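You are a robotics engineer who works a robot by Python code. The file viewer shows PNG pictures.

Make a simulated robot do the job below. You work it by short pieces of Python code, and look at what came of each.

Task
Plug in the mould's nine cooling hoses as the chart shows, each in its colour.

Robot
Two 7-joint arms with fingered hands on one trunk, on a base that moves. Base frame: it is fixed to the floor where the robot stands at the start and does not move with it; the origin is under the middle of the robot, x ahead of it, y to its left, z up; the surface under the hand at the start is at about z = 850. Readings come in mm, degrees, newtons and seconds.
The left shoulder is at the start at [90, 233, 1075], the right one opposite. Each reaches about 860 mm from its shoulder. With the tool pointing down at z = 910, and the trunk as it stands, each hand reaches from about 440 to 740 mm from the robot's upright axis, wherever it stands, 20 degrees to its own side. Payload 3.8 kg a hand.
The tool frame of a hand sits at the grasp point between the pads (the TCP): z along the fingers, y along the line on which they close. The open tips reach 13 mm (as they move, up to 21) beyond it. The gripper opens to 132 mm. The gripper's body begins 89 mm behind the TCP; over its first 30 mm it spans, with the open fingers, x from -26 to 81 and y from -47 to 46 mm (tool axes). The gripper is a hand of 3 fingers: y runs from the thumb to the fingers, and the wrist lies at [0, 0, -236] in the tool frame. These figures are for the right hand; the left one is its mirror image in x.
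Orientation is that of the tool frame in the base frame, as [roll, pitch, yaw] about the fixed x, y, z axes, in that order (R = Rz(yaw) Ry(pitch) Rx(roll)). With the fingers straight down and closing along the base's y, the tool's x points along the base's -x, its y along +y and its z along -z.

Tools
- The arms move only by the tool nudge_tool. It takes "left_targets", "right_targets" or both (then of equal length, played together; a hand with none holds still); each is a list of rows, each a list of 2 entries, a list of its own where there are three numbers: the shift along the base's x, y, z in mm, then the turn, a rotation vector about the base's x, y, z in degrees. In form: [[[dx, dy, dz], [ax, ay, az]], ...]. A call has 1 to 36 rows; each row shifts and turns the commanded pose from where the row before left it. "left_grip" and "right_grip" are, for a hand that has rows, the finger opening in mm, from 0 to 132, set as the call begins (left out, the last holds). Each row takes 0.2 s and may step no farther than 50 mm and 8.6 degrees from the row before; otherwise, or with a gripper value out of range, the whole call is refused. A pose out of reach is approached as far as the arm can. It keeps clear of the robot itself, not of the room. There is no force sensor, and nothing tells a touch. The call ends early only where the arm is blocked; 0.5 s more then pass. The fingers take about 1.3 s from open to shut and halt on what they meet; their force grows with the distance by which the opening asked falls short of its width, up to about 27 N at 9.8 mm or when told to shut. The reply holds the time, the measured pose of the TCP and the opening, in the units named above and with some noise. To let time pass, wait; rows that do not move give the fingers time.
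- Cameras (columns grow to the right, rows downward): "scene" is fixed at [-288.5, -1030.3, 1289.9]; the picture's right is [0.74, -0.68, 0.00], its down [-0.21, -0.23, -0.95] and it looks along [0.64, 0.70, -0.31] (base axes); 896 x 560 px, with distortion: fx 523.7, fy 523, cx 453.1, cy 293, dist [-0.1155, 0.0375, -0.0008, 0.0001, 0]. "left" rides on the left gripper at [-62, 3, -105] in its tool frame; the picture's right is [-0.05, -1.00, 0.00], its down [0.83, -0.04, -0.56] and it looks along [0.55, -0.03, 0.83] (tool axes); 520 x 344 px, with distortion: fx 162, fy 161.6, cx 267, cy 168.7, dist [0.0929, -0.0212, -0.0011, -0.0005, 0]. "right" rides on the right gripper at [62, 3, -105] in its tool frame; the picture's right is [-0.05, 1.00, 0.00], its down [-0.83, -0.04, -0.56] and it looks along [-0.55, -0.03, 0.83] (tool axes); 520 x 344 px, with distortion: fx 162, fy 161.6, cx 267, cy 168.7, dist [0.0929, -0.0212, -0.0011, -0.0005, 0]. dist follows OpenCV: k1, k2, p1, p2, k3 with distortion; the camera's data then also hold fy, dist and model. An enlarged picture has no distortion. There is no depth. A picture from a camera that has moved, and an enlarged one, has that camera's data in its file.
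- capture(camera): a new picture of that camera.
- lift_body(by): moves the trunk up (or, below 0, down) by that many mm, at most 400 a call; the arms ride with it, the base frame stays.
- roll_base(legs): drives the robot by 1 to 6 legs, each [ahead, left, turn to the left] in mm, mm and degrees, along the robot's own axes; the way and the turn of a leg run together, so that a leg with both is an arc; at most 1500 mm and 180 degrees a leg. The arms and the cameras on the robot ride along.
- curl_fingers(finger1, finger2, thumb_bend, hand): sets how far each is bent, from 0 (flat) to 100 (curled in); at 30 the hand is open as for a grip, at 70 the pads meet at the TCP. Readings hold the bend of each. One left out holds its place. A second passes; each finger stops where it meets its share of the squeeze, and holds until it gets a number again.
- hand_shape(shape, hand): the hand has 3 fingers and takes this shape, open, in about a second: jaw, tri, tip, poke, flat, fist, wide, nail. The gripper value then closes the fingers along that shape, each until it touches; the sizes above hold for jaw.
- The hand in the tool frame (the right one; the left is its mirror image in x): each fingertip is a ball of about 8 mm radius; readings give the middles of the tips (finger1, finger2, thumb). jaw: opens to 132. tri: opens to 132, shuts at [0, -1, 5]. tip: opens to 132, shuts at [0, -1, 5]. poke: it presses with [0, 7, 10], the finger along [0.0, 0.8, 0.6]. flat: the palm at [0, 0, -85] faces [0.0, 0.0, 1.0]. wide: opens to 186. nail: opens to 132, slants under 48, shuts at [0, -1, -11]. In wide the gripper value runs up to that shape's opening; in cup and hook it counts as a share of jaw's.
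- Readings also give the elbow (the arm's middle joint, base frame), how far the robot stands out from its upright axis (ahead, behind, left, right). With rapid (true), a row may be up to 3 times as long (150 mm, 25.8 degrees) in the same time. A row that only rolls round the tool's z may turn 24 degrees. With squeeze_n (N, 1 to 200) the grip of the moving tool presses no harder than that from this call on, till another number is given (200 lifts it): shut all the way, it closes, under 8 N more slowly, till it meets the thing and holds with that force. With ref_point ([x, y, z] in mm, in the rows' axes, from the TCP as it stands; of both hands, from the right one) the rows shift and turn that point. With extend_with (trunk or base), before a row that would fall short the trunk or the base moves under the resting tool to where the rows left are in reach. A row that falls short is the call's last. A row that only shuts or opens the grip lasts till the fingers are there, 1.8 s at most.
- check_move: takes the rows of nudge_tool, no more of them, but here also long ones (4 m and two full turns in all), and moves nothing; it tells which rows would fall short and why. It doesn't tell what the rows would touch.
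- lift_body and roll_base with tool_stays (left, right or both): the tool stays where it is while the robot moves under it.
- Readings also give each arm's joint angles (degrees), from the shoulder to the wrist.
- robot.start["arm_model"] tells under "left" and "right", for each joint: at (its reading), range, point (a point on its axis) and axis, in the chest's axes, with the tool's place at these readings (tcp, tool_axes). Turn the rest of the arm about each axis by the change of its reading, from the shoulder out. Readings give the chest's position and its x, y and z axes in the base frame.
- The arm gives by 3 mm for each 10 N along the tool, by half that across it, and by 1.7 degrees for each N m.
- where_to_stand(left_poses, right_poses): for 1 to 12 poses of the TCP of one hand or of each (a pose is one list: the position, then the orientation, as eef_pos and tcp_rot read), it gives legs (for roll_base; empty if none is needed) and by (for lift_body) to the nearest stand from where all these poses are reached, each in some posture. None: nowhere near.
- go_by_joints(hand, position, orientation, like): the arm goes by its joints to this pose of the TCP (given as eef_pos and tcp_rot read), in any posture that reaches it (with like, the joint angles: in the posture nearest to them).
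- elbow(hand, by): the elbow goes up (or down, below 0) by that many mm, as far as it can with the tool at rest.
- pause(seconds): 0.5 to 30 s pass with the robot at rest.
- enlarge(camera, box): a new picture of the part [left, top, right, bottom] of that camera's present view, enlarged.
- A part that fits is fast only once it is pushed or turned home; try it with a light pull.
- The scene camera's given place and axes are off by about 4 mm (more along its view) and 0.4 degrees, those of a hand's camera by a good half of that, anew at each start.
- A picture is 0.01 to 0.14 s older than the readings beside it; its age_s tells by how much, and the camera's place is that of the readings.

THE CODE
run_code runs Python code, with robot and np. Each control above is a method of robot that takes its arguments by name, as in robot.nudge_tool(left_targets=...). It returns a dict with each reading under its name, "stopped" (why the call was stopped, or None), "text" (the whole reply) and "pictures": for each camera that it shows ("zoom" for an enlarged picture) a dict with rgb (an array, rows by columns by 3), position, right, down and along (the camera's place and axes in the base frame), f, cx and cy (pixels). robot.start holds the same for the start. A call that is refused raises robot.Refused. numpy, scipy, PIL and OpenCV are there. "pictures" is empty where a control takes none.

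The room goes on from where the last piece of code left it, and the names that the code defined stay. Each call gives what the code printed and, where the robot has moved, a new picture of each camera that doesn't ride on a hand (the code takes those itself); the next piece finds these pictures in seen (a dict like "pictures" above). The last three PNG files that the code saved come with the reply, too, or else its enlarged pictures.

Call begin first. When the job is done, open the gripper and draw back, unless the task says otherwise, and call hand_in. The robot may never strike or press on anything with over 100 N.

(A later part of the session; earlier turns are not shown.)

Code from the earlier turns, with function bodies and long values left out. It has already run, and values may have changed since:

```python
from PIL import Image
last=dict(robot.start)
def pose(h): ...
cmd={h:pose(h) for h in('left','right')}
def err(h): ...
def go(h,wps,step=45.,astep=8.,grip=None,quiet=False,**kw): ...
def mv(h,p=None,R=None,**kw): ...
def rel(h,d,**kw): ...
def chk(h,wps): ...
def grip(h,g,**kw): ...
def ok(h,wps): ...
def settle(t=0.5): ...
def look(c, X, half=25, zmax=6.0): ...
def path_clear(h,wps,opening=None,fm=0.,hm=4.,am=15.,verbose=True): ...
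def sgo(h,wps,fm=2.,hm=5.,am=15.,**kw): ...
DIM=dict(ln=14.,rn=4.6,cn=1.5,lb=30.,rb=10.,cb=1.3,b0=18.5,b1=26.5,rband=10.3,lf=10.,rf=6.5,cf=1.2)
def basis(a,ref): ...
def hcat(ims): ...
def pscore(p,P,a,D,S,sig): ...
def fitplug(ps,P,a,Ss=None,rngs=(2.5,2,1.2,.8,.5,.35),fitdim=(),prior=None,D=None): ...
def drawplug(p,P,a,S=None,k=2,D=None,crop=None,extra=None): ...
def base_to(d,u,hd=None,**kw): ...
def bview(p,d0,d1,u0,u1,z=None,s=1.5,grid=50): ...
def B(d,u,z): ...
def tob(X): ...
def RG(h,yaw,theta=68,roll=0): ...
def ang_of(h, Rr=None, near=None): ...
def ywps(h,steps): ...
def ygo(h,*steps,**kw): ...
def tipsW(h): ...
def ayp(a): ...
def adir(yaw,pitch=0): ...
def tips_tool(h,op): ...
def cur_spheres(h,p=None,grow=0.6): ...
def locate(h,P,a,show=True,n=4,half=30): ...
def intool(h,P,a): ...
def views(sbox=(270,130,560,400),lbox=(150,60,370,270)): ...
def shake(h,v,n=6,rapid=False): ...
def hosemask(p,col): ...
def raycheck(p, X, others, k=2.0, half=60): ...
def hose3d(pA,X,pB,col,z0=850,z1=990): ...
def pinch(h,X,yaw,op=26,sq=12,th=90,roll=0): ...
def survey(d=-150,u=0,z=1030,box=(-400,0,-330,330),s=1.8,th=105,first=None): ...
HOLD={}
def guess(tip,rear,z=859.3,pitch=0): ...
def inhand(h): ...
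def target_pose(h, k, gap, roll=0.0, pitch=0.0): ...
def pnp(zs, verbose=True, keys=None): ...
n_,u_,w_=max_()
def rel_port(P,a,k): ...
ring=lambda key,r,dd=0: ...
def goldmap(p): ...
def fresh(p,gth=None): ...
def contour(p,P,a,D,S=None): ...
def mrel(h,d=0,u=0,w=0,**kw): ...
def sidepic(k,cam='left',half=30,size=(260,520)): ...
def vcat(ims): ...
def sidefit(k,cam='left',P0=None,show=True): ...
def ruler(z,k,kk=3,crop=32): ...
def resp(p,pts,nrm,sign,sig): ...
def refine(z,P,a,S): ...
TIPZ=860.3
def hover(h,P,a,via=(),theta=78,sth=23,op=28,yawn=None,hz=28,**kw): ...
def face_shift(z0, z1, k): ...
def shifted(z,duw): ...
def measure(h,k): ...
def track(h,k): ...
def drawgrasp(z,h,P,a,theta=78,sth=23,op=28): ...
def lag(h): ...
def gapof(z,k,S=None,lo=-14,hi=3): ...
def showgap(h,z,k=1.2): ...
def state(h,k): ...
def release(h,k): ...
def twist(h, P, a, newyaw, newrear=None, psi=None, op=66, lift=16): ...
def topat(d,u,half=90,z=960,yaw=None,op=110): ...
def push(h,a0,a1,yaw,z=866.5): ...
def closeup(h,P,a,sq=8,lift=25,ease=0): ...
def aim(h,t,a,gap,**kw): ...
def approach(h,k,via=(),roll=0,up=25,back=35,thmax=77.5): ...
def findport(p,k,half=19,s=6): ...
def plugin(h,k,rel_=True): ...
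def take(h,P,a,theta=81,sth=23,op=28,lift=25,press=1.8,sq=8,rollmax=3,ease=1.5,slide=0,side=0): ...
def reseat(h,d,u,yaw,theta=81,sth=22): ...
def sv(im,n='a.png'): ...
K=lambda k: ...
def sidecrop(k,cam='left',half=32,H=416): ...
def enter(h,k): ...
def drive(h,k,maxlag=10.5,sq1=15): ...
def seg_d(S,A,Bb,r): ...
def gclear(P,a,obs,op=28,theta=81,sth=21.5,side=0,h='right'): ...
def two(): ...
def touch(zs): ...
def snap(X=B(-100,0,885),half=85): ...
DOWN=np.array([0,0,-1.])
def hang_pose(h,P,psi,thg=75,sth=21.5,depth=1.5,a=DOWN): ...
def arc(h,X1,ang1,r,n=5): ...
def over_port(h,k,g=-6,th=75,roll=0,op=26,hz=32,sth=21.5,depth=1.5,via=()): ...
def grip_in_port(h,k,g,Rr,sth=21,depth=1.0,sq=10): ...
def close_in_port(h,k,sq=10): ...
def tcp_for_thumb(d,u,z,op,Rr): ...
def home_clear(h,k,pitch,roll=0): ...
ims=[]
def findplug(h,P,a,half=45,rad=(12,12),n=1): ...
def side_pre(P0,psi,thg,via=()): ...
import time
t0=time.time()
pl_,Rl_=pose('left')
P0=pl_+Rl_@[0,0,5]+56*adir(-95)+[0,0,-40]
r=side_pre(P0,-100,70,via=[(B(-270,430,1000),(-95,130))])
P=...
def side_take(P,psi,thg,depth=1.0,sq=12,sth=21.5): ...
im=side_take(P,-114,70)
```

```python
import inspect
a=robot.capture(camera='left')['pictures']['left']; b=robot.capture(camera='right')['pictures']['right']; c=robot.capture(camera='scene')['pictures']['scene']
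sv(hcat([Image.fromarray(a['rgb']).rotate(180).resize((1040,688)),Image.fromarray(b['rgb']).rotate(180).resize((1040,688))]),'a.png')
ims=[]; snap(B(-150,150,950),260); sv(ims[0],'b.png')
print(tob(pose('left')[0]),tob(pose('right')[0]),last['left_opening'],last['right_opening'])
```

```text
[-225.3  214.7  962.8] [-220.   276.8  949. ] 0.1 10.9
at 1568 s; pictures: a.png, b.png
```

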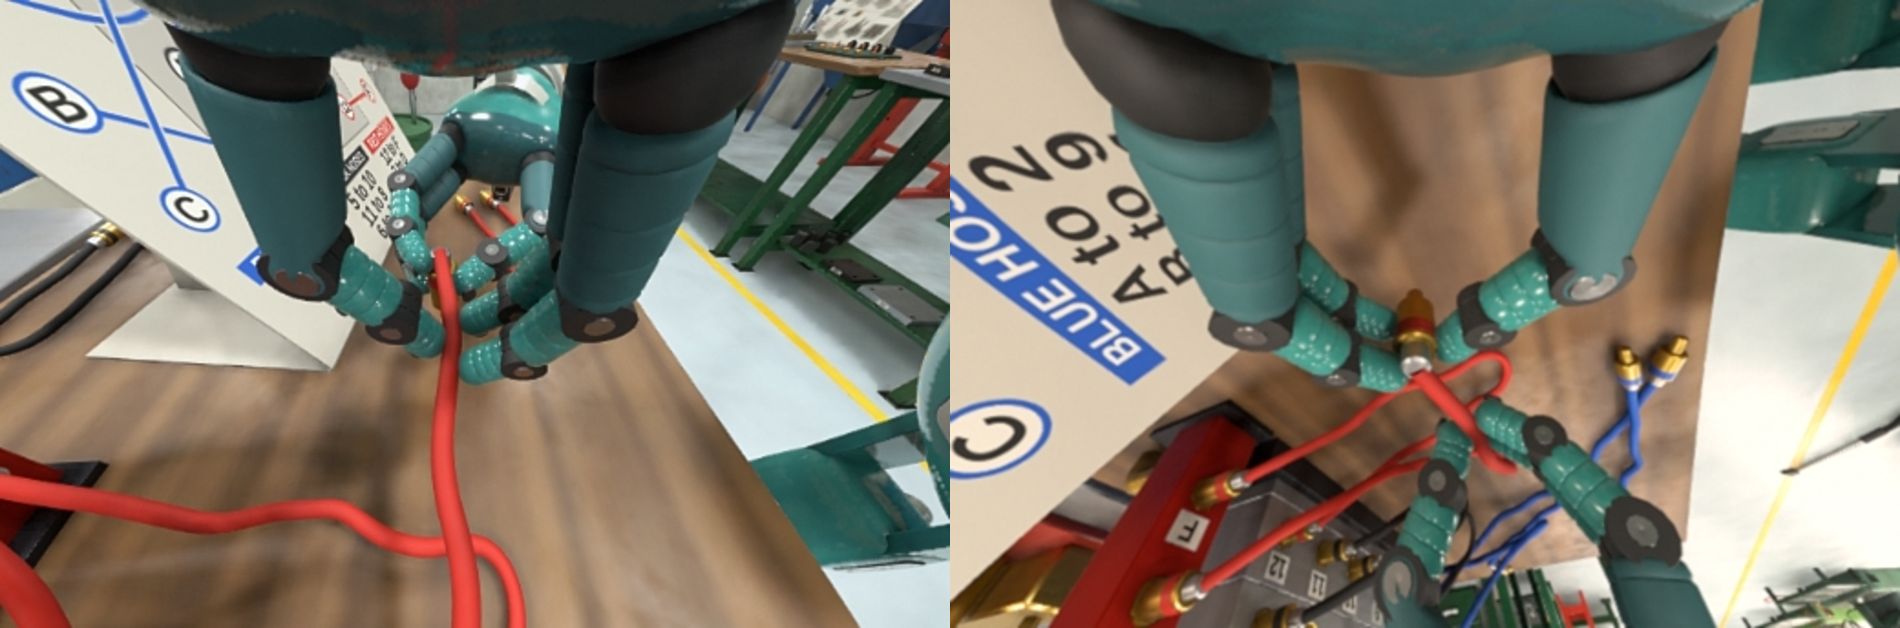

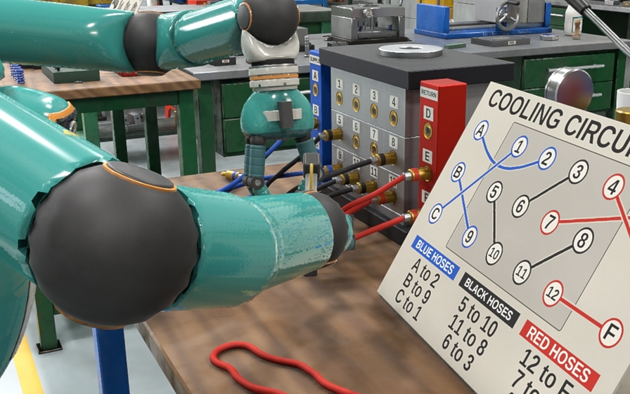

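```python
grip('left',45,squeeze_n=200); settle()
zt=-cmd['left'][1][:,2]
print(sgo('left',[(cmd['left'][0]+zt*60,None)],step=15))
ims=[inhand('right')]; print(last['right_opening'],HOLD)
print(ygo('left',(B(-225,150,1090),(-90,80,0)),(B(-200,-150,1110),(-70,70,0))))
snap(B(-150,150,950),260); sv(hcat(ims))
```

```text
left open 45.3 [[-11.7, 31.0, 4.5], [11.9, 29.9, 5.6], [-0.2, -31.6, 3.9]]
left [ 319.  -219.  1022.3] [-179.8   -9.8 -109.8] e [ 0.6 -0.3 -1.8] [ 0.1 -0.3  0.2] open 45.8 q [91.8, 25.6, -54.5, 89.9, 86.6, -97.7, -103.3]
True
plug [-218.5  271.5  924. ] [171.2 -86.1] scores [0.277, 0.276, 0.276]
in hand P [-21.3  -0.8  13.6] theta 70.7 side -3.7 s [34.7 11.5 22.9] rad [ 9.6 15.8 14.4] lat [-13.2  20.    8.1]
10.2 {'right': (array([-21.3,  -0.8,  13.6]), array([-0.9, -0.1,  0.3]))}
left [ 434.2  117.9 1107.8] [-179.8  -20.2  -85.1] e [ 1.3  0.1 -2.2] [-0.2 -0.2 -0.1] open 45.8 q [70.2, 81.1, -31.9, 101.9, 108.3, -95.1, -117.7]
True
at 1572 s; pictures: scene, a.png
```

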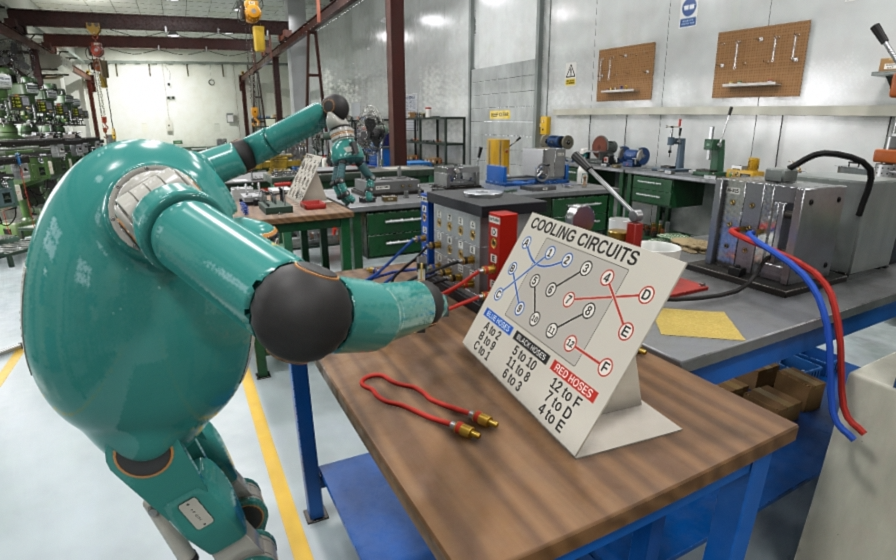

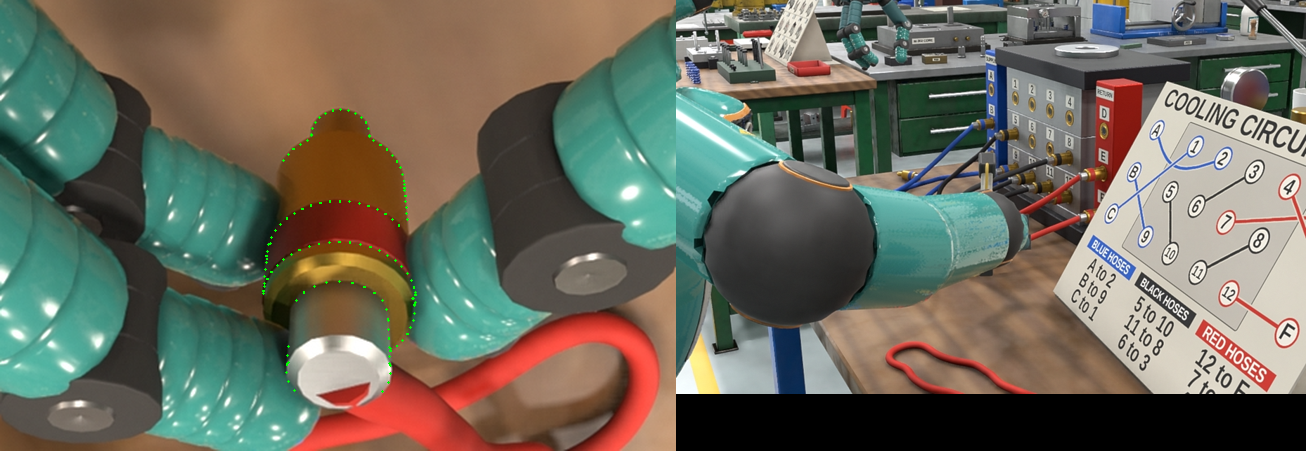

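```python
for pt in (0,2,4): print(pt,home_clear('right','4',pt))
print(ygo('right',(B(-220,255,1000),(-95,125)),(B(-200,215,1040),(-60,90)),(B(-170,170,1045),(-30,75)),step=18,astep=6))
settle(); ims=[inhand('right')]; print(last['right_opening'])
snap(B(-150,150,950),260); ims.append(Image.fromarray(look('left',B(-150,150,950),200)['rgb']).rotate(180)); sv(hcat(ims))
```

```text
0 {'finger': {'body': (3.5, 12), 'top': (8.0, 19)}, 'hand': {}}
2 {'finger': {'body': (3.6, 12), 'top': (9.8, 19)}, 'hand': {}}
4 {'finger': {'body': (3.8, 12), 'top': (11.7, 19)}, 'hand': {}}
right [ 380.9 -198.1 1044.2] [-179.8   15.2  135.4] e [ 1.4  1.1 -0.8] [-0.3 -0.   0.3] open 10.1 q [112.7, 38.1, -83.2, 93.3, 93.0, -88.9, 17.7]
True
plug [-147.3  181.3 1036. ] [-33.5  -6.8] scores [0.241, 0.241, 0.24]
in hand P [-21.9   0.   14.6] theta 68.0 side -3.6 s [35.4 13.8 23.9] rad [ 9.  14.2 15.2] lat [-19.9  20.7   6.2]
10.1
at 1578 s; pictures: scene, a.png
```

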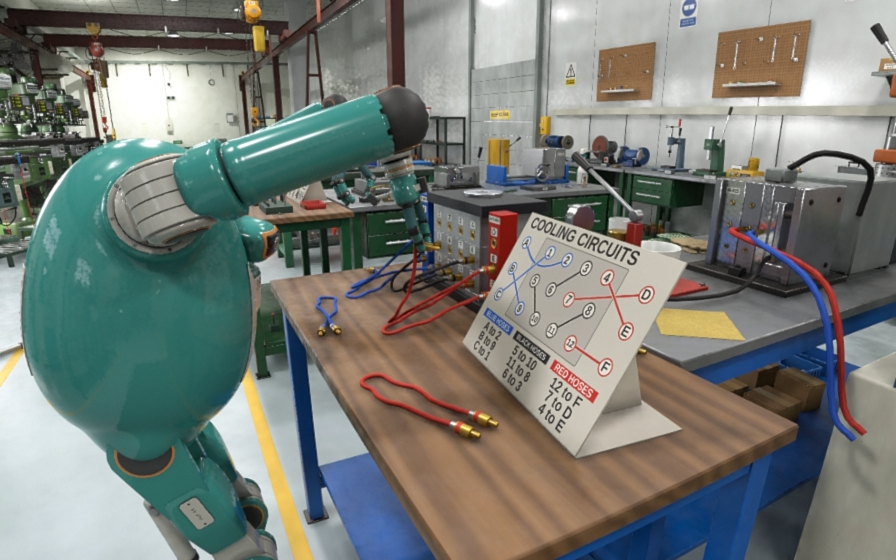

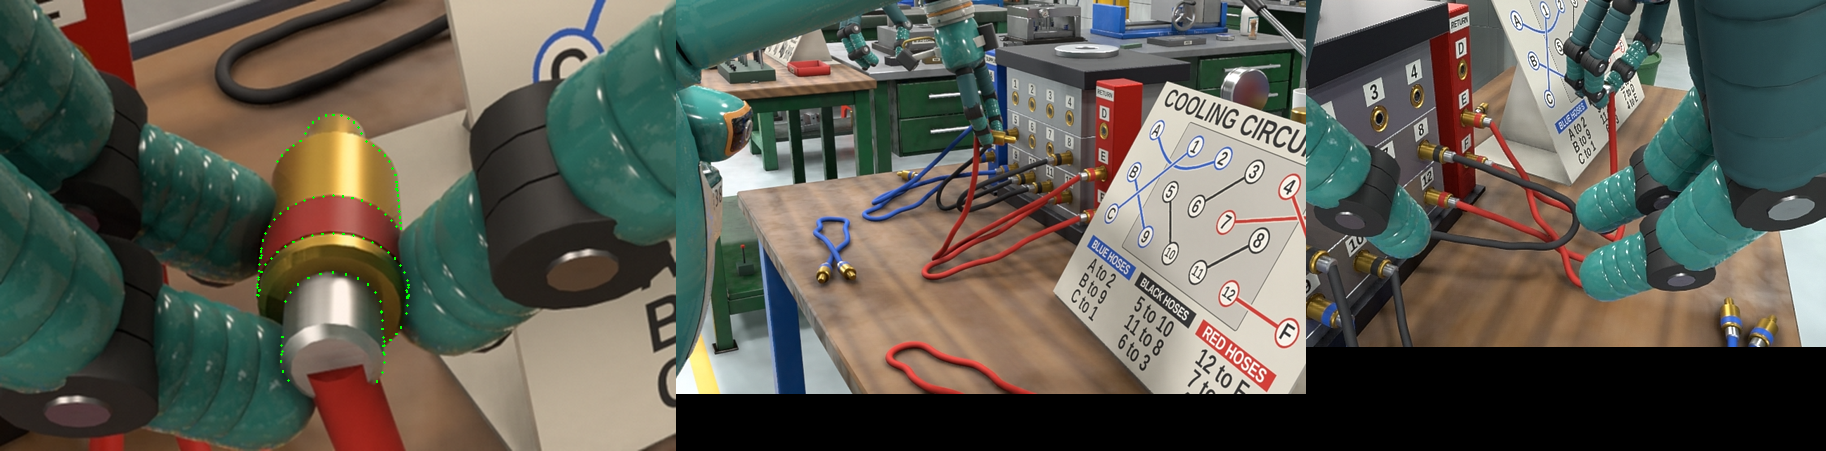

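```python
print(home_clear('right','4',0))
im=approach('right','4',via=[],thmax=70,up=5); sv(im)
```

```text
{'finger': {'body': (4.6, 12), 'top': (11.0, 19)}, 'hand': {}}
q [112.1, 25.9, -83.8, 69.8, 86.0, -76.4, -24.7] 10.1 pitch 0.0
tip [-27.2  -0.2   0.1] ang [-1.   0.4] port off [0.2 0.3] score 0.265 theta 68.3 s [36.4 14.7 24.5]
tip [-19.4  -0.1  -0.4] ang [-0.   0.2] port off [0.6 0.6] score 0.278 theta 68.6 s [35.9 14.2 24. ]
at 1582 s; pictures: scene, a.png
```

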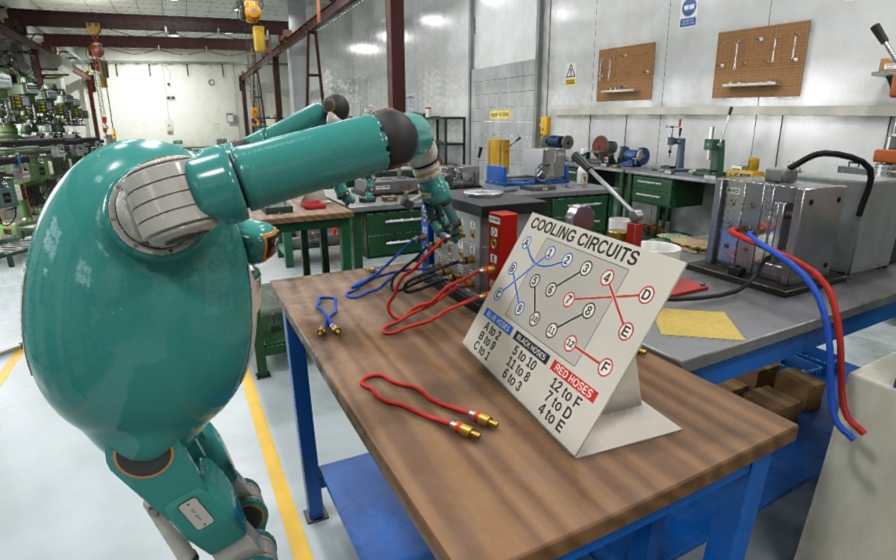

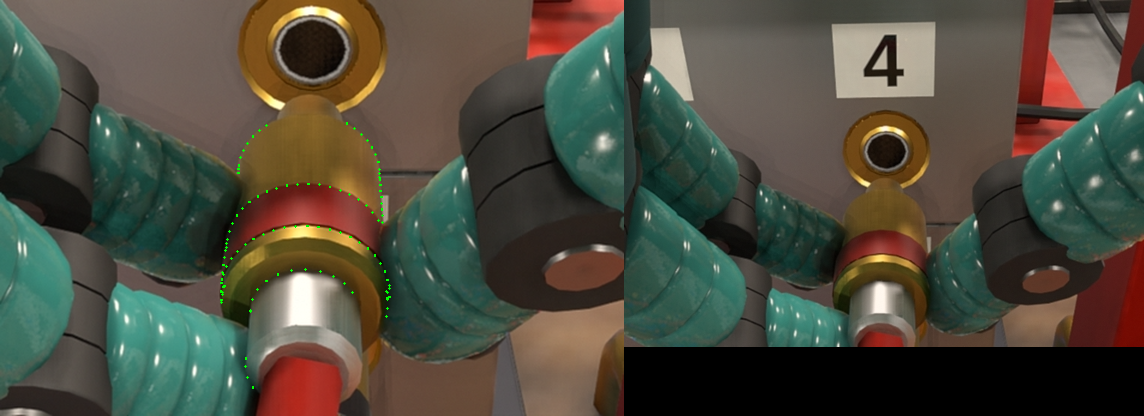

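```python
im=plugin('right','4'); sv(im)
```

```text
track tip [-5.2 -0.   0.8] ang [-0.   0.1] match 0.97
track tip [ 8.5 -0.1  0.5] ang [-0. -0.] match 0.86
  gap -7.0 tilt [ 0.9 -3.5] 0.233 lag [-1.4 -0.5  1.4] open 10.2
track tip [10.4 -0.9 -0.1] ang [-0.1 -0.1] match 0.86
  gap -5.5 tilt [ 0.  -2.6] 0.229 lag [ 0.2 -0.  -0.1] open 10.1
right open 10.1 [[11.5, 10.7, 4.4], [-11.8, 13.2, 4.5], [0.4, -13.6, 3.8]]
track tip [11.8 -1.   0. ] ang [ 0.1 -0.2] match 0.87
  gap -4.6 tilt [-0.2 -3.4] 0.231 lag [ 3.2  1.1 -0.4] open 10.1
track tip [12.3 -0.9  0.1] ang [ 0.2 -0.3] match 0.87
  gap -4.4 tilt [-0.2 -3.7] 0.233 lag [ 5.2  1.1 -0.4] open 10.1
right open 10.3 [[11.5, 10.7, 4.4], [-11.8, 13.2, 4.5], [0.1, -12.6, 3.2]]
track tip [12.2 -0.9 -0.1] ang [ 0.2 -0.4] match 0.87
  gap -4.8 tilt [-0.4 -4.3] 0.235 lag [5.7 1.3 1. ] open 10.7
track tip [16.5 -0.6 -0.6] ang [ 0.2 -0.3] match 0.84
  gap -0.2 tilt [ 0.3 -3.8] 0.234 lag [ 3.9 -0.1 -0.1] open 10.7
track tip [16.9 -0.8 -0.8] ang [ 0.2 -0.4] match 0.84
  gap -0.1 tilt [ 0.  -3.4] 0.232 lag [ 5.2  1.1 -0. ] open 10.7
track tip [16.1 -0.5  0.3] ang [-0.   0.2] match 0.84
  gap 0.0 tilt [ 0.4 -3.3] 0.227 lag [-2.6  0.7 -0.7] open 9.5
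pull: moved [-1.   0.4  0.2]
right open 29.6 [[12.2, 22.3, 4.8], [-12.4, 22.7, 5.3], [0.7, -23.0, 4.2]]
SEATED gap 0.9 [-0.5 -1.5] 0.222 match 0.89
at 1595 s; pictures: scene, a.png
```

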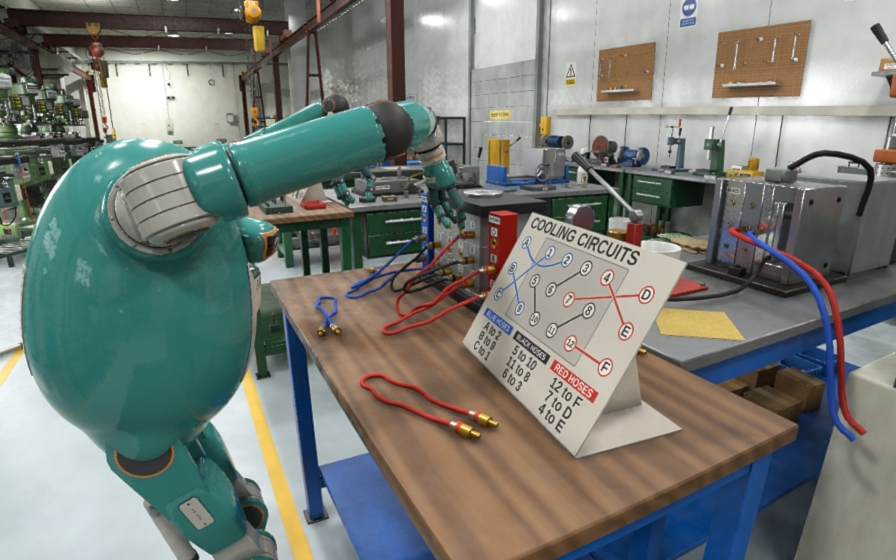

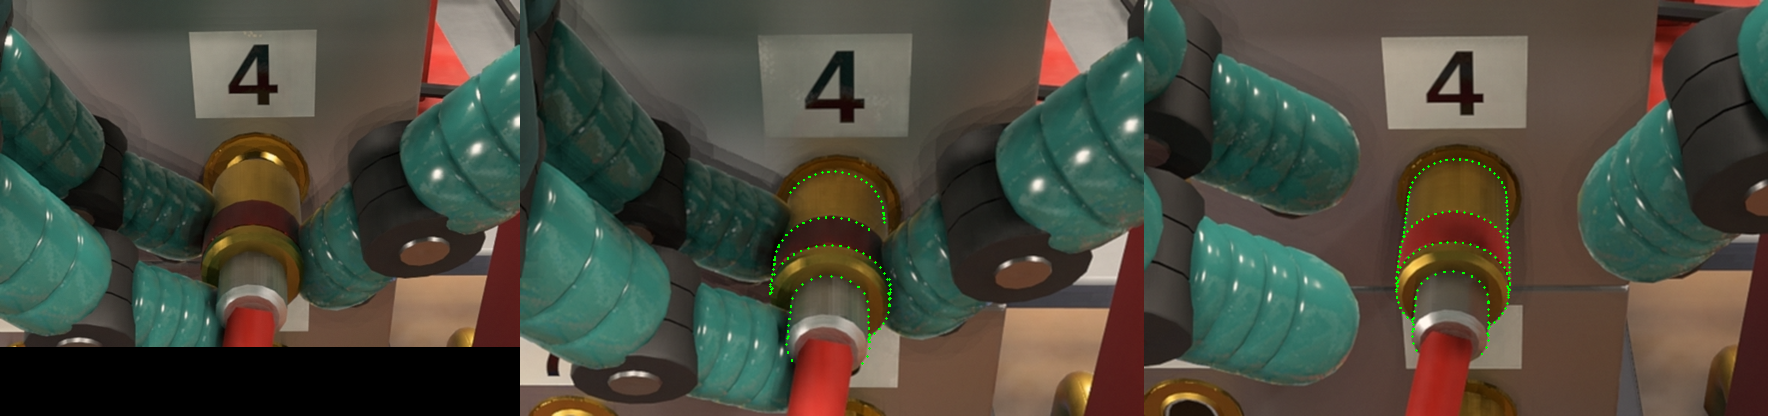

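```python
print(ygo('right',(cmd['right'][0]-40*n_+25*w_,None),(B(-260,200,1110),(0,85)),quiet=True))
ims=[sidecrop(k) for k in ('4','8','E')]
print(ygo('right',(B(-300,250,1100),(-20,90)),quiet=True)); print(ygo('left',(B(-300,-100,1110),(-70,75)),quiet=True))
base_to(-650,390)
p=topat(-280,470,150,z=1000,yaw=0)
sv(hcat(ims),'b.png')
```

```text
True
True
True
base [-652.3  384. ] -15.0 [417.0, 280.0, 594.0, 464.0]
right open 109.9 [[12.5, 61.4, 5.0], [-12.2, 63.2, 5.3], [-0.9, -64.3, 3.7]]
at 1604 s; pictures: scene, a.png, b.png
```

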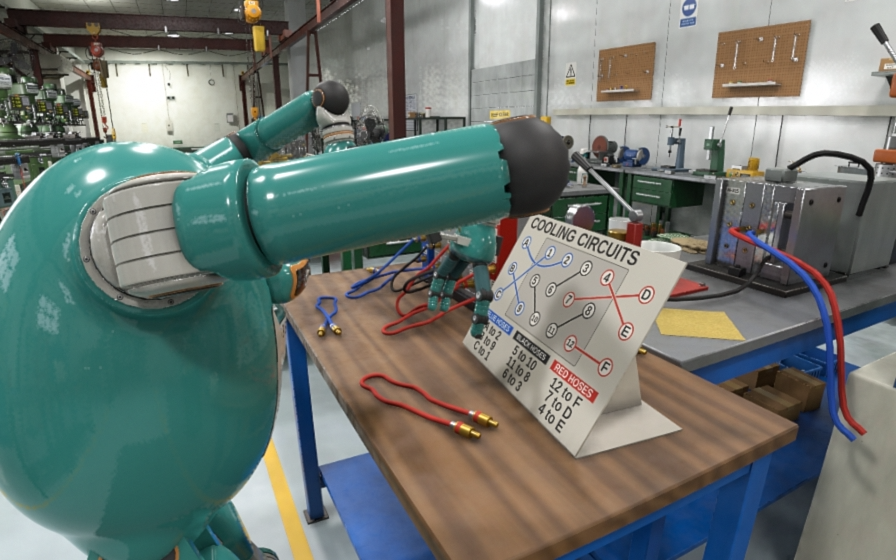

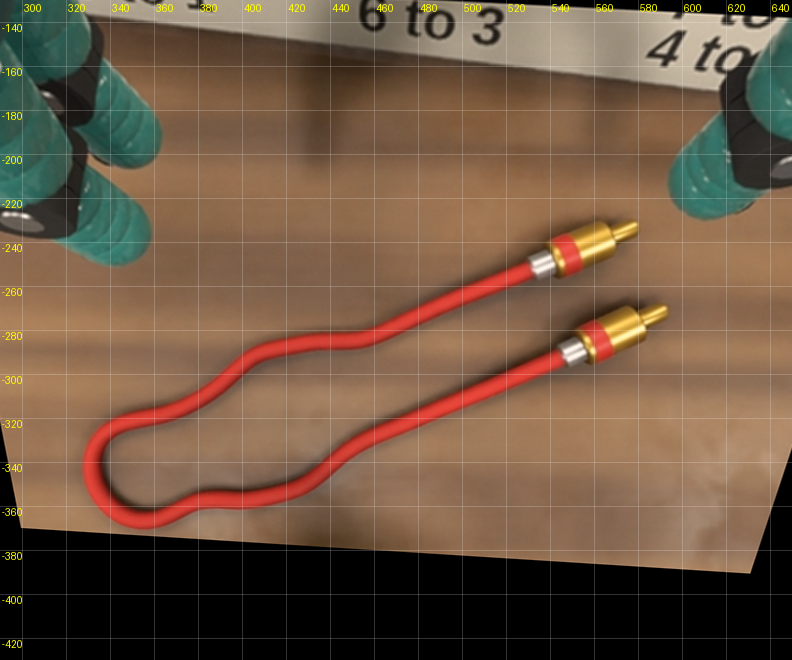

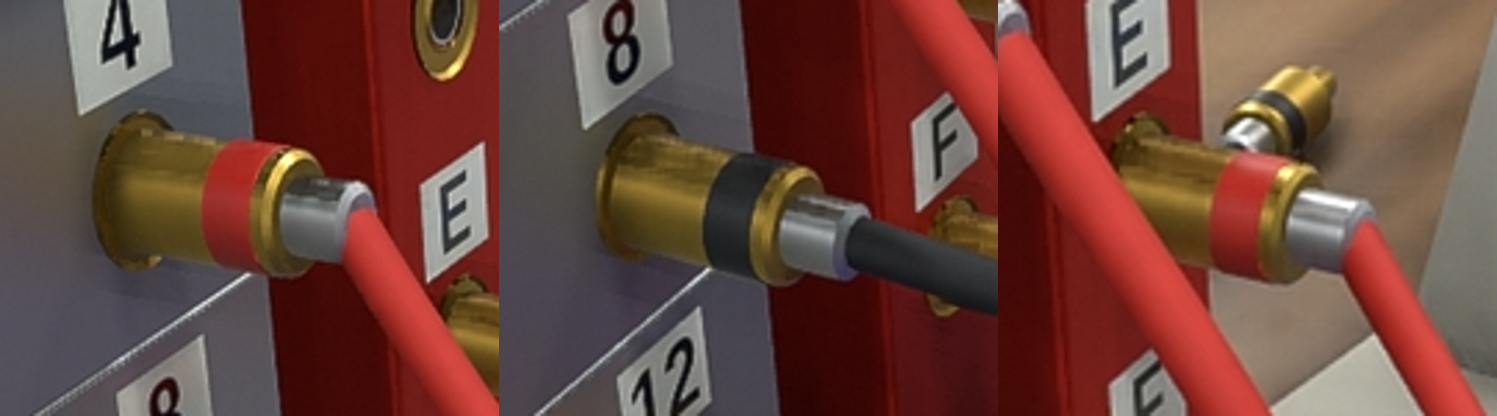

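```python
print(ygo('right',(B(-310,520,1080),(-20,95)),(B(-330,720,1060),(-95,130)),grip=34,quiet=True))
print(ygo('left',(B(-290,400,1050),(-67,85)),quiet=True))
im=pinch('left',B(-273.5,480,858),-67,op=24,sq=12,th=89); sv(im); print(last['left_opening'],last['left_joint angles'])
```

```text
True
True
left open 0.0 [[-12.1, 7.1, 6.7], [12.3, 4.9, 6.8], [0.1, -10.5, 5.5]]
0.0 [90.5, 17.5, -71.5, 91.4, 80.7, -90.5, -66.3]
at 1616 s; pictures: scene, a.png
```

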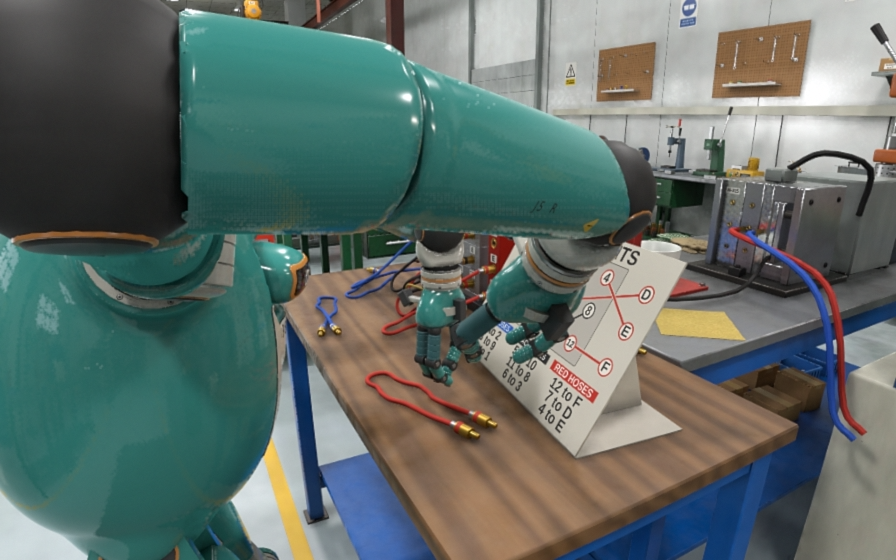

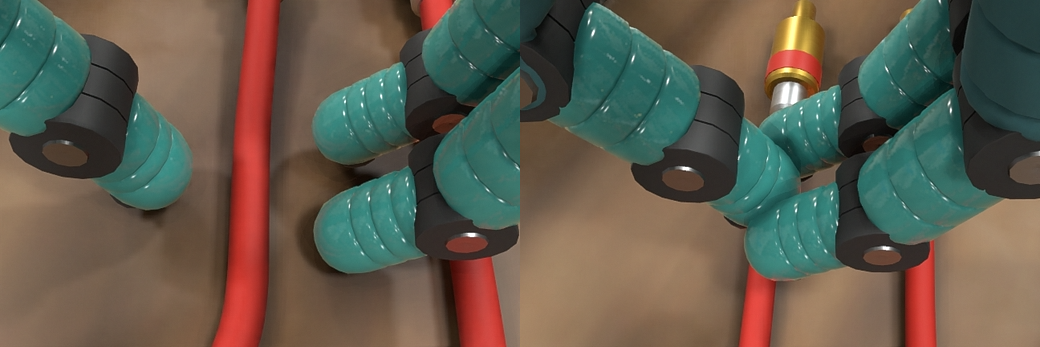

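```python
grip('left',24,squeeze_n=200); settle()
p=look('left',B(-270,490,857),70); bview(p,-330,-210,430,600,z=857,s=4,grid=20).save('a.png')
z=look('right',B(-270,490,870),70); Image.fromarray(z['rgb']).rotate(180).save('b.png')
print(tipsW('left'))
```

```text
left open 23.4 [[-11.6, 20.9, 5.4], [11.7, 20.9, 4.6], [0.1, -20.8, 3.4]]
[[ 177.9 -463.6  900.8]
 [ 181.1 -486.7  902. ]
 [ 220.8 -469.4  903. ]]
at 1618 s; pictures: scene, a.png, b.png
```

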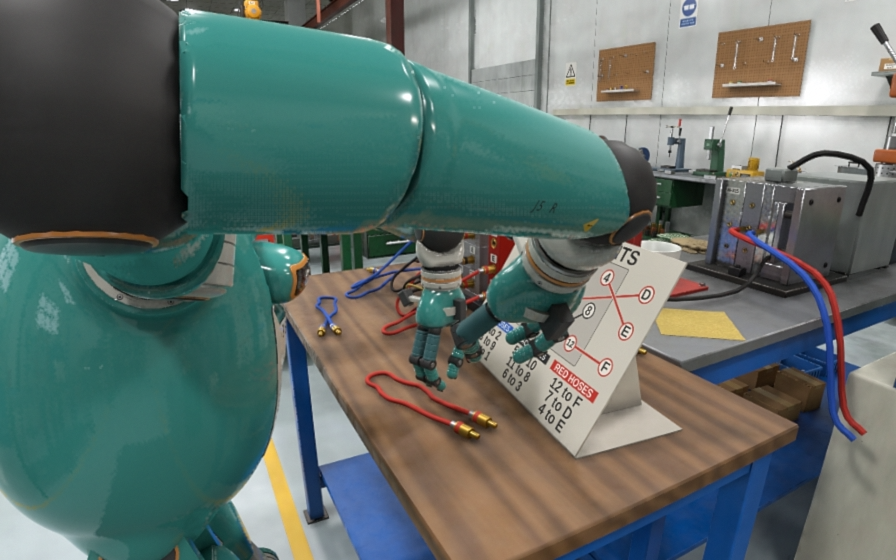

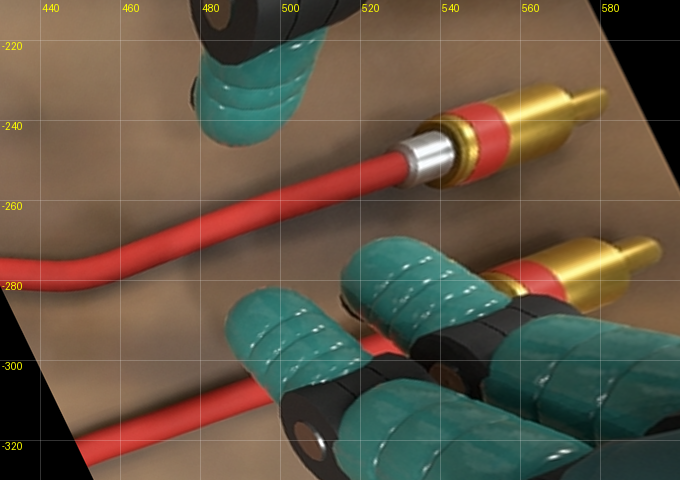

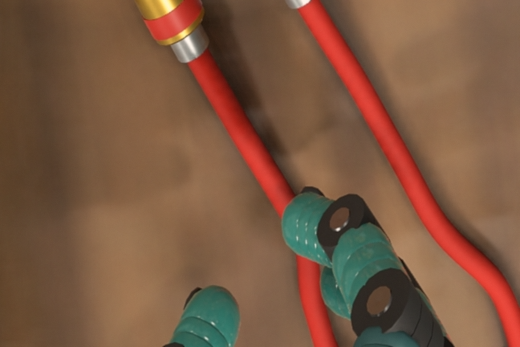

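```python
def pinch2(h,d,u,yaw,op=22,sq=8,th=89,roll=0,press=1.5,lift=30):
    X=B(d,u,859); Rr=RG(h,yaw,th,roll); p=X-Rr@[0,0,4.5]; T=tips_tool(h,op)@Rr.T+p; p=p+[0,0,TIPZ-T[:,2].min()]
    if not ygo(h,(p+[0,0,40],(yaw,th,roll)),grip=op,squeeze_n=200,quiet=True): return None
    if not path_clear(h,[(p,Rr)],op,-1,3,10): return None
    mv(h,p+[0,0,16],quiet=True); e=np.clip(err(h)[0],-6,6)*[1,1,0]; mv(h,p-e+[0,0,7],step=5,quiet=True); e=np.clip(err(h)[0],-6,6); print('standing',e)
    mv(h,p-e-[0,0,press],step=4,quiet=True); settle(); print('at',pose(h)[0]-p,'err',err(h)[0]-e,tipsW(h)[:,2])
    z1=look(h,X,30); grip(h,0,squeeze_n=sq); settle(0.7); print(last[h+'_fingertips'],tipsW(h)[:,2],err(h)[0]-e); z2=look(h,X,30)
    rel(h,[0,0,6],step=2,quiet=True); rel(h,[0,0,lift-6],step=8,quiet=True); z3=look(h,pose(h)[0],35); print(last[h+'_fingertips'])
    return hcat([Image.fromarray(z['rgb']).rotate(180) for z in (z1,z2,z3)])
im=pinch2('left',-264.7,488.5,-71); sv(im)
```

```text
standing [ 0.2  0.5 -0.6]
at [-1.1  0.7 -0.3] err [-1.1  0.7  1.2] [860.  860.5 861.2]
left open 0.1 [[-12.0, 5.9, 6.9], [11.6, 6.4, 7.6], [0.0, -14.3, 5.8]]
[[-12.4, 7.6, 5.5], [12.5, 5.0, 7.0], [-0.4, -12.8, 4.6]] [859.4 858.4 860.6] [-0.8  0.1  1.4]
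[[-12.4, 7.6, 5.5], [12.5, 5.0, 7.0], [-0.4, -12.8, 4.6]]
at 1626 s; pictures: scene, a.png
```

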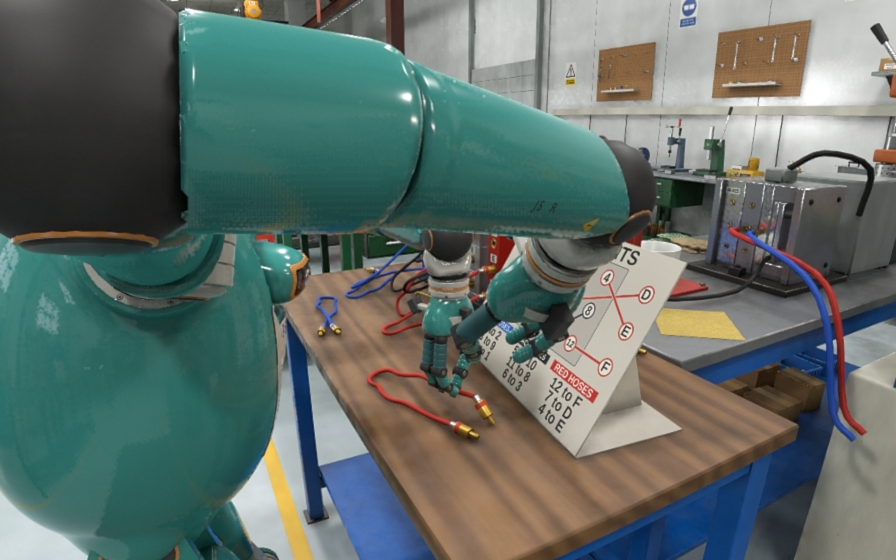

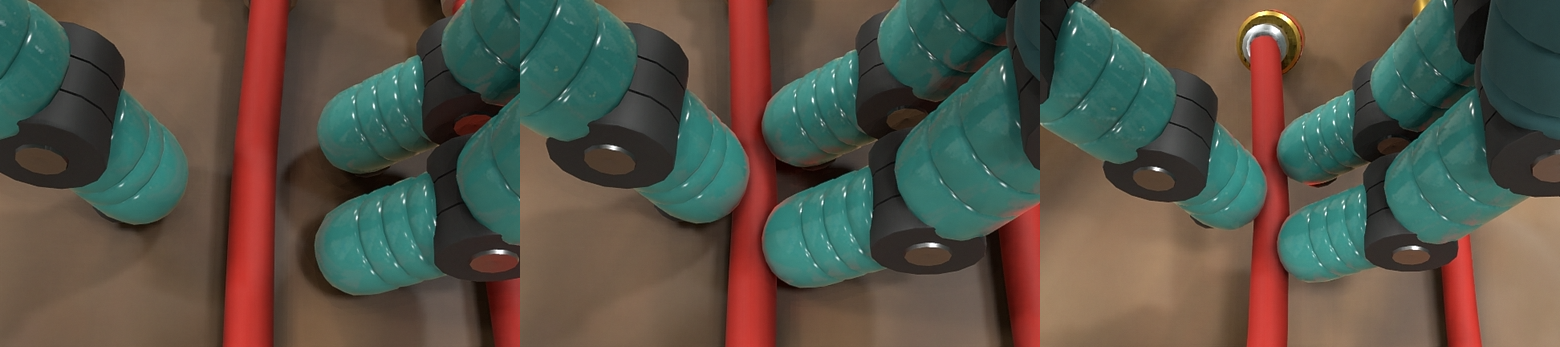

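```python
print(ygo('left',(B(-268,480,925),(-80,86)),(B(-272,470,965),(-92,80)),step=8,astep=3))
settle(0.8)
P0=pose('left')[0]+46*adir(-92)-[0,0,40]
r=side_pre(P0,-114,70,via=[])
P,a,im,sc=r; ims=[im,Image.fromarray(look('left',pose('left')[0]+20*adir(-92),50)['rgb']).rotate(180)]; sv(hcat(ims)); print(tob(P),tob(P0),last['right_joint angles'])
```

```text
left [ 204.3 -461.1  964.2] [ 179.9  -10.  -106.9] e [ 0.6  1.7 -0.8] [0.  0.1 0. ] open 0.1 q [90.4, 25.8, -64.3, 99.9, 85.1, -88.3, -91.1]
True
CHK right hand would fall short: row 1 (row 1: joint 3, 5 at its end (1 is at the shoulder); short by 54.0 mm and 12.0 degrees; another posture of the arm reaches the last pose; with extend_with the robot looks for a place from which the rows are in reach)
Traceback (most recent call last):
  File "code237", line 5, in <module>
    P,a,im,sc=r; ims=[im,Image.fromarray(look('left',pose('left')[0]+20*adir(-92),50)['rgb']).rotate(180)]; sv(hcat(ims)); print(tob(P),tob(P0),last['right_joint angles'])
    ^^^^^^^^^
TypeError: cannot unpack non-iterable NoneType object
at 1631 s; pictures: scene
```

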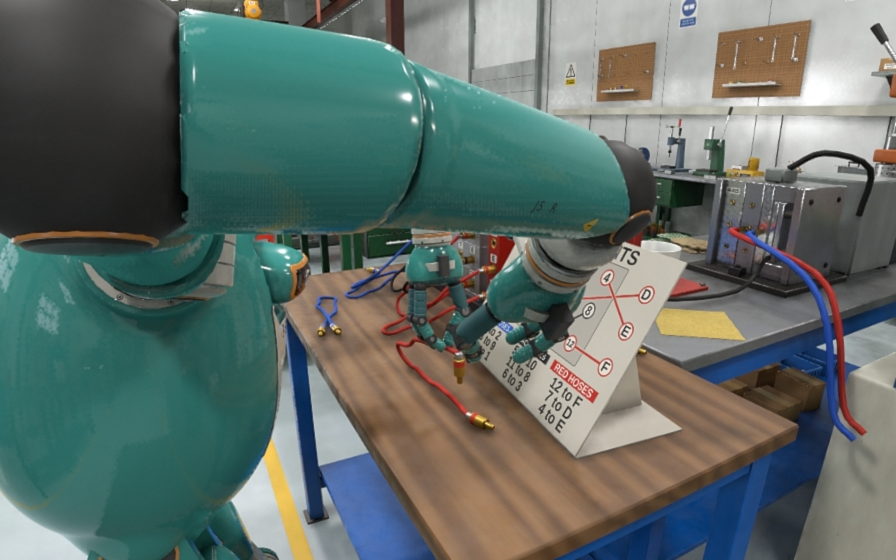

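```python
print(last['right_joint angles'],ang_of('right'),tob(cmd['right'][0]))
for psi in (-114,-120,-126,-135):
    pg,Rg=hang_pose('right',P0,psi,thg=70)
    for via in ([],[(B(-330,660,1000),(psi,130))]):
        w=ywps('right',via+[(pg-Rg[:,2]*75,(psi,160)),(pg,None)]); print(psi,len(via),chk('right',w).split('\n')[0][:150])
```

```text
[87.2, 117.9, -83.8, 117.1, 146.0, -67.4, 9.8] [-95. 130.   0.] [-330.  720. 1060.]
-114 0 right hand would fall short: row 1, 2 (row 1: joint 3, 5 at its end (1 is at the shoulder); short by 54.0 mm and 12.0 degrees; another posture of the 
-114 1 right hand would fall short: row 2, 3 (row 2: joint 5 at its end (1 is at the shoulder); short by 37.0 mm and 13.0 degrees; another posture of the arm
-120 0 right hand would fall short: row 1, 2 (row 1: joint 3, 5 at its end (1 is at the shoulder); short by 48.0 mm and 11.0 degrees; another posture of the 
-120 1 right hand would fall short: row 2, 3 (row 2: joint 3, 5 at its end (1 is at the shoulder); short by 31.0 mm and 10.0 degrees; another posture of the 
-126 0 right hand would fall short: row 1, 2 (row 1: joint 3, 5 at its end (1 is at the shoulder); short by 44.0 mm and 11.0 degrees; another posture of the 
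-126 1 right hand would fall short: row 2, 3 (row 2: joint 3, 4 at its end (1 is at the shoulder); short by 34.0 mm and 11.0 degrees; another posture of the 
-135 0 right hand would fall short: row 2, 3 (row 2: joint 3, 4, 5 at its end (1 is at the shoulder); short by 45.0 mm and 12.0 degrees; another posture of t
-135 1 right hand would fall short: row 2, 3, 4 (row 2: joint 4 at its end (1 is at the shoulder); short by 11.0 mm and 5.0 degrees; another posture of the a
at 1632 s; pictures: scene
```

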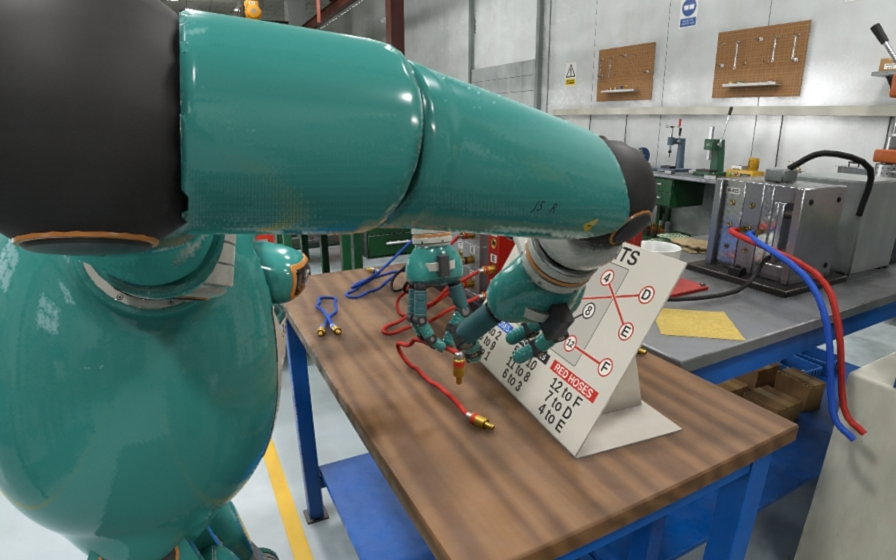

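```python
print(ygo('left',(B(-225,460,965),(-95,80)),step=8,astep=3))
settle(0.8)
P0=pose('left')[0]+46*adir(-95)-[0,0,40]
for psi in (-114,-120,-126):
    pg,Rg=hang_pose('right',P0,psi,thg=70)
    for via in ([],[(B(-270,650,1000),(psi,130))]):
        w=ywps('right',via+[(pg-Rg[:,2]*75,(psi,160)),(pg,None)]); print(psi,len(via),chk('right',w).split('\n')[0][:150],path_clear('right',w,34,2,5,15))
```

```text
left [ 253.4 -461.6  966. ] [-179.7  -10.1 -110.1] e [1.7 3.6 1. ] [-0.2 -0.2 -0.1] open 0.1 q [91.0, 26.6, -64.4, 90.9, 86.6, -87.5, -103.7]
True
-114 0 right hand would fall short: row 1, 2 (row 1: joint 5 at its end (1 is at the shoulder); short by 80.0 mm and 15.0 degrees; another posture of the arm True
-114 1 every row is in reach True
-120 0 right hand would fall short: row 1, 2 (row 1: joint 5 at its end (1 is at the shoulder); short by 73.0 mm and 16.0 degrees; another posture of the arm True
-120 1 every row is in reach True
-126 0 right hand would fall short: row 1, 2 (row 1: joint 5 at its end (1 is at the shoulder); short by 70.0 mm and 17.0 degrees; another posture of the arm True
-126 1 every row is in reach True
at 1637 s; pictures: scene
```

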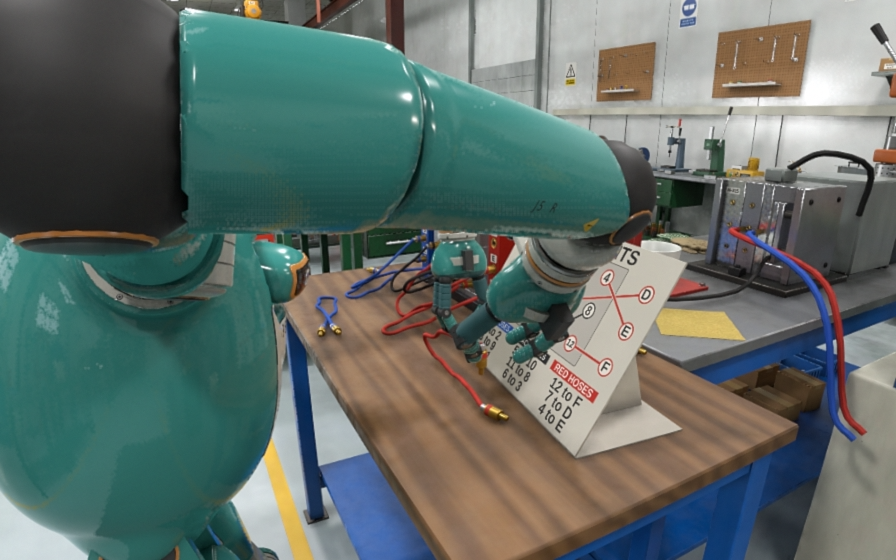

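```python
r=side_pre(P0,-114,70,via=[(B(-270,650,1000),(-114,130))])
P,a,im,sc=r; ims=[im,Image.fromarray(look('left',pose('left')[0]+20*adir(-92),50)['rgb']).rotate(180)]; sv(hcat(ims)); print(tob(P),tob(P0),last['right_joint angles'])
```

```text
right [ 191.2 -560.6  976.6] [-179.8  -70.    50.7] e [-0.5  1.3  2.7] [ 0.   0.1 -0.2] open 34.3 q [26.5, 90.7, -41.5, 125.0, 165.1, -19.5, -6.4]
plug [-221.4  503.   919.6] [-0.1  0.  -1. ] [0.276, 0.276, 0.276, 0.275]
[-222.7  505.7  922.5] [-228.5  502.1  925.8] [26.6, 90.7, -41.6, 125.0, 165.0, -19.5, -6.3]
at 1643 s; pictures: scene, a.png
```

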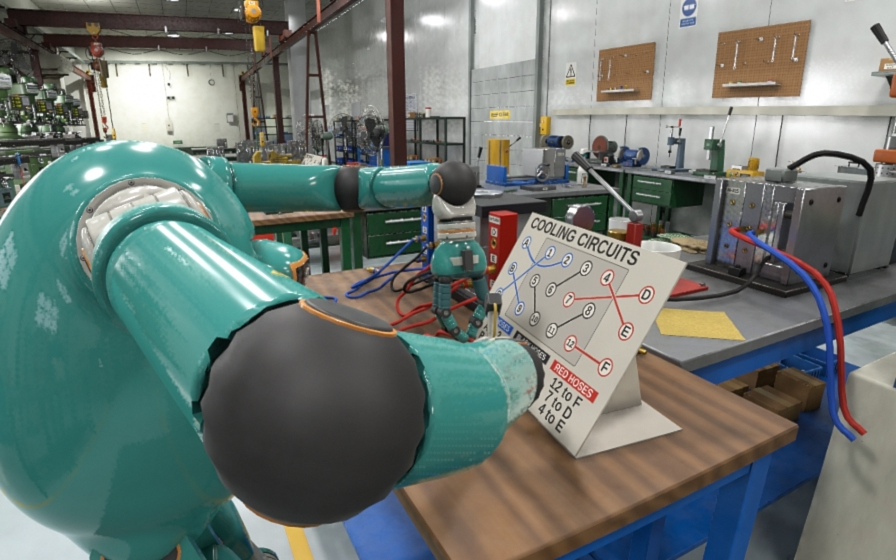

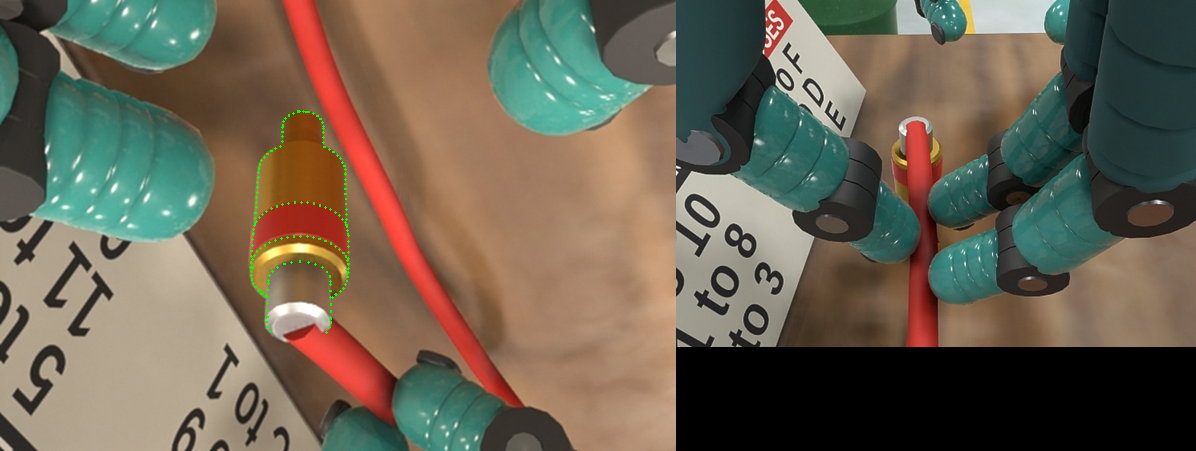

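```python
im=side_take(P,-114,70,depth=1.0,sq=12); sv(im)
```

```text
plug [-220.7  504.5  920.9] [-173.5  -89.3] scores [0.26, 0.26, 0.26]
plug [-219.9  503.9  922. ] [-109.1  -89.3] scores [0.243, 0.243]
 off [0.7 1.4 8.7]
plug [-220.4  503.9  920.5] [-109.4  -89.2] scores [0.25, 0.25]
 off [-1.7  0.2  0.4]
plug [-221.8  504.5  920.4] [-111.2  -89.3] scores [0.25, 0.25]
 off [-0.6 -2.  -1.1]
in hand P [-20.8   1.2  12.7] theta 70.5 side 0.1 s [32.9 10.4 22.4] rad [22.4 21.  25.5] lat [-12.7   6.9   0. ]
right open 9.1 [[12.6, 12.2, 5.4], [-11.7, 13.4, 6.0], [-0.6, -14.6, 4.8]]
9.2 [[12.6, 12.2, 5.4], [-11.7, 13.4, 6.0], [-0.6, -14.6, 4.8]] [41.7, 78.7, -55.1, 121.4, 140.8, -12.1, 15.4]
plug [-222.8  504.5  921.4] [162.5 -83.6] scores [0.268, 0.268, 0.268]
in hand P [-20.2   0.3  11.7] theta 70.7 side -6.2 s [34.1 11.2 19. ] rad [ 9.6 12.2 17.1] lat [-31.1  11.9  -0.1]
at 1655 s; pictures: scene, a.png
```

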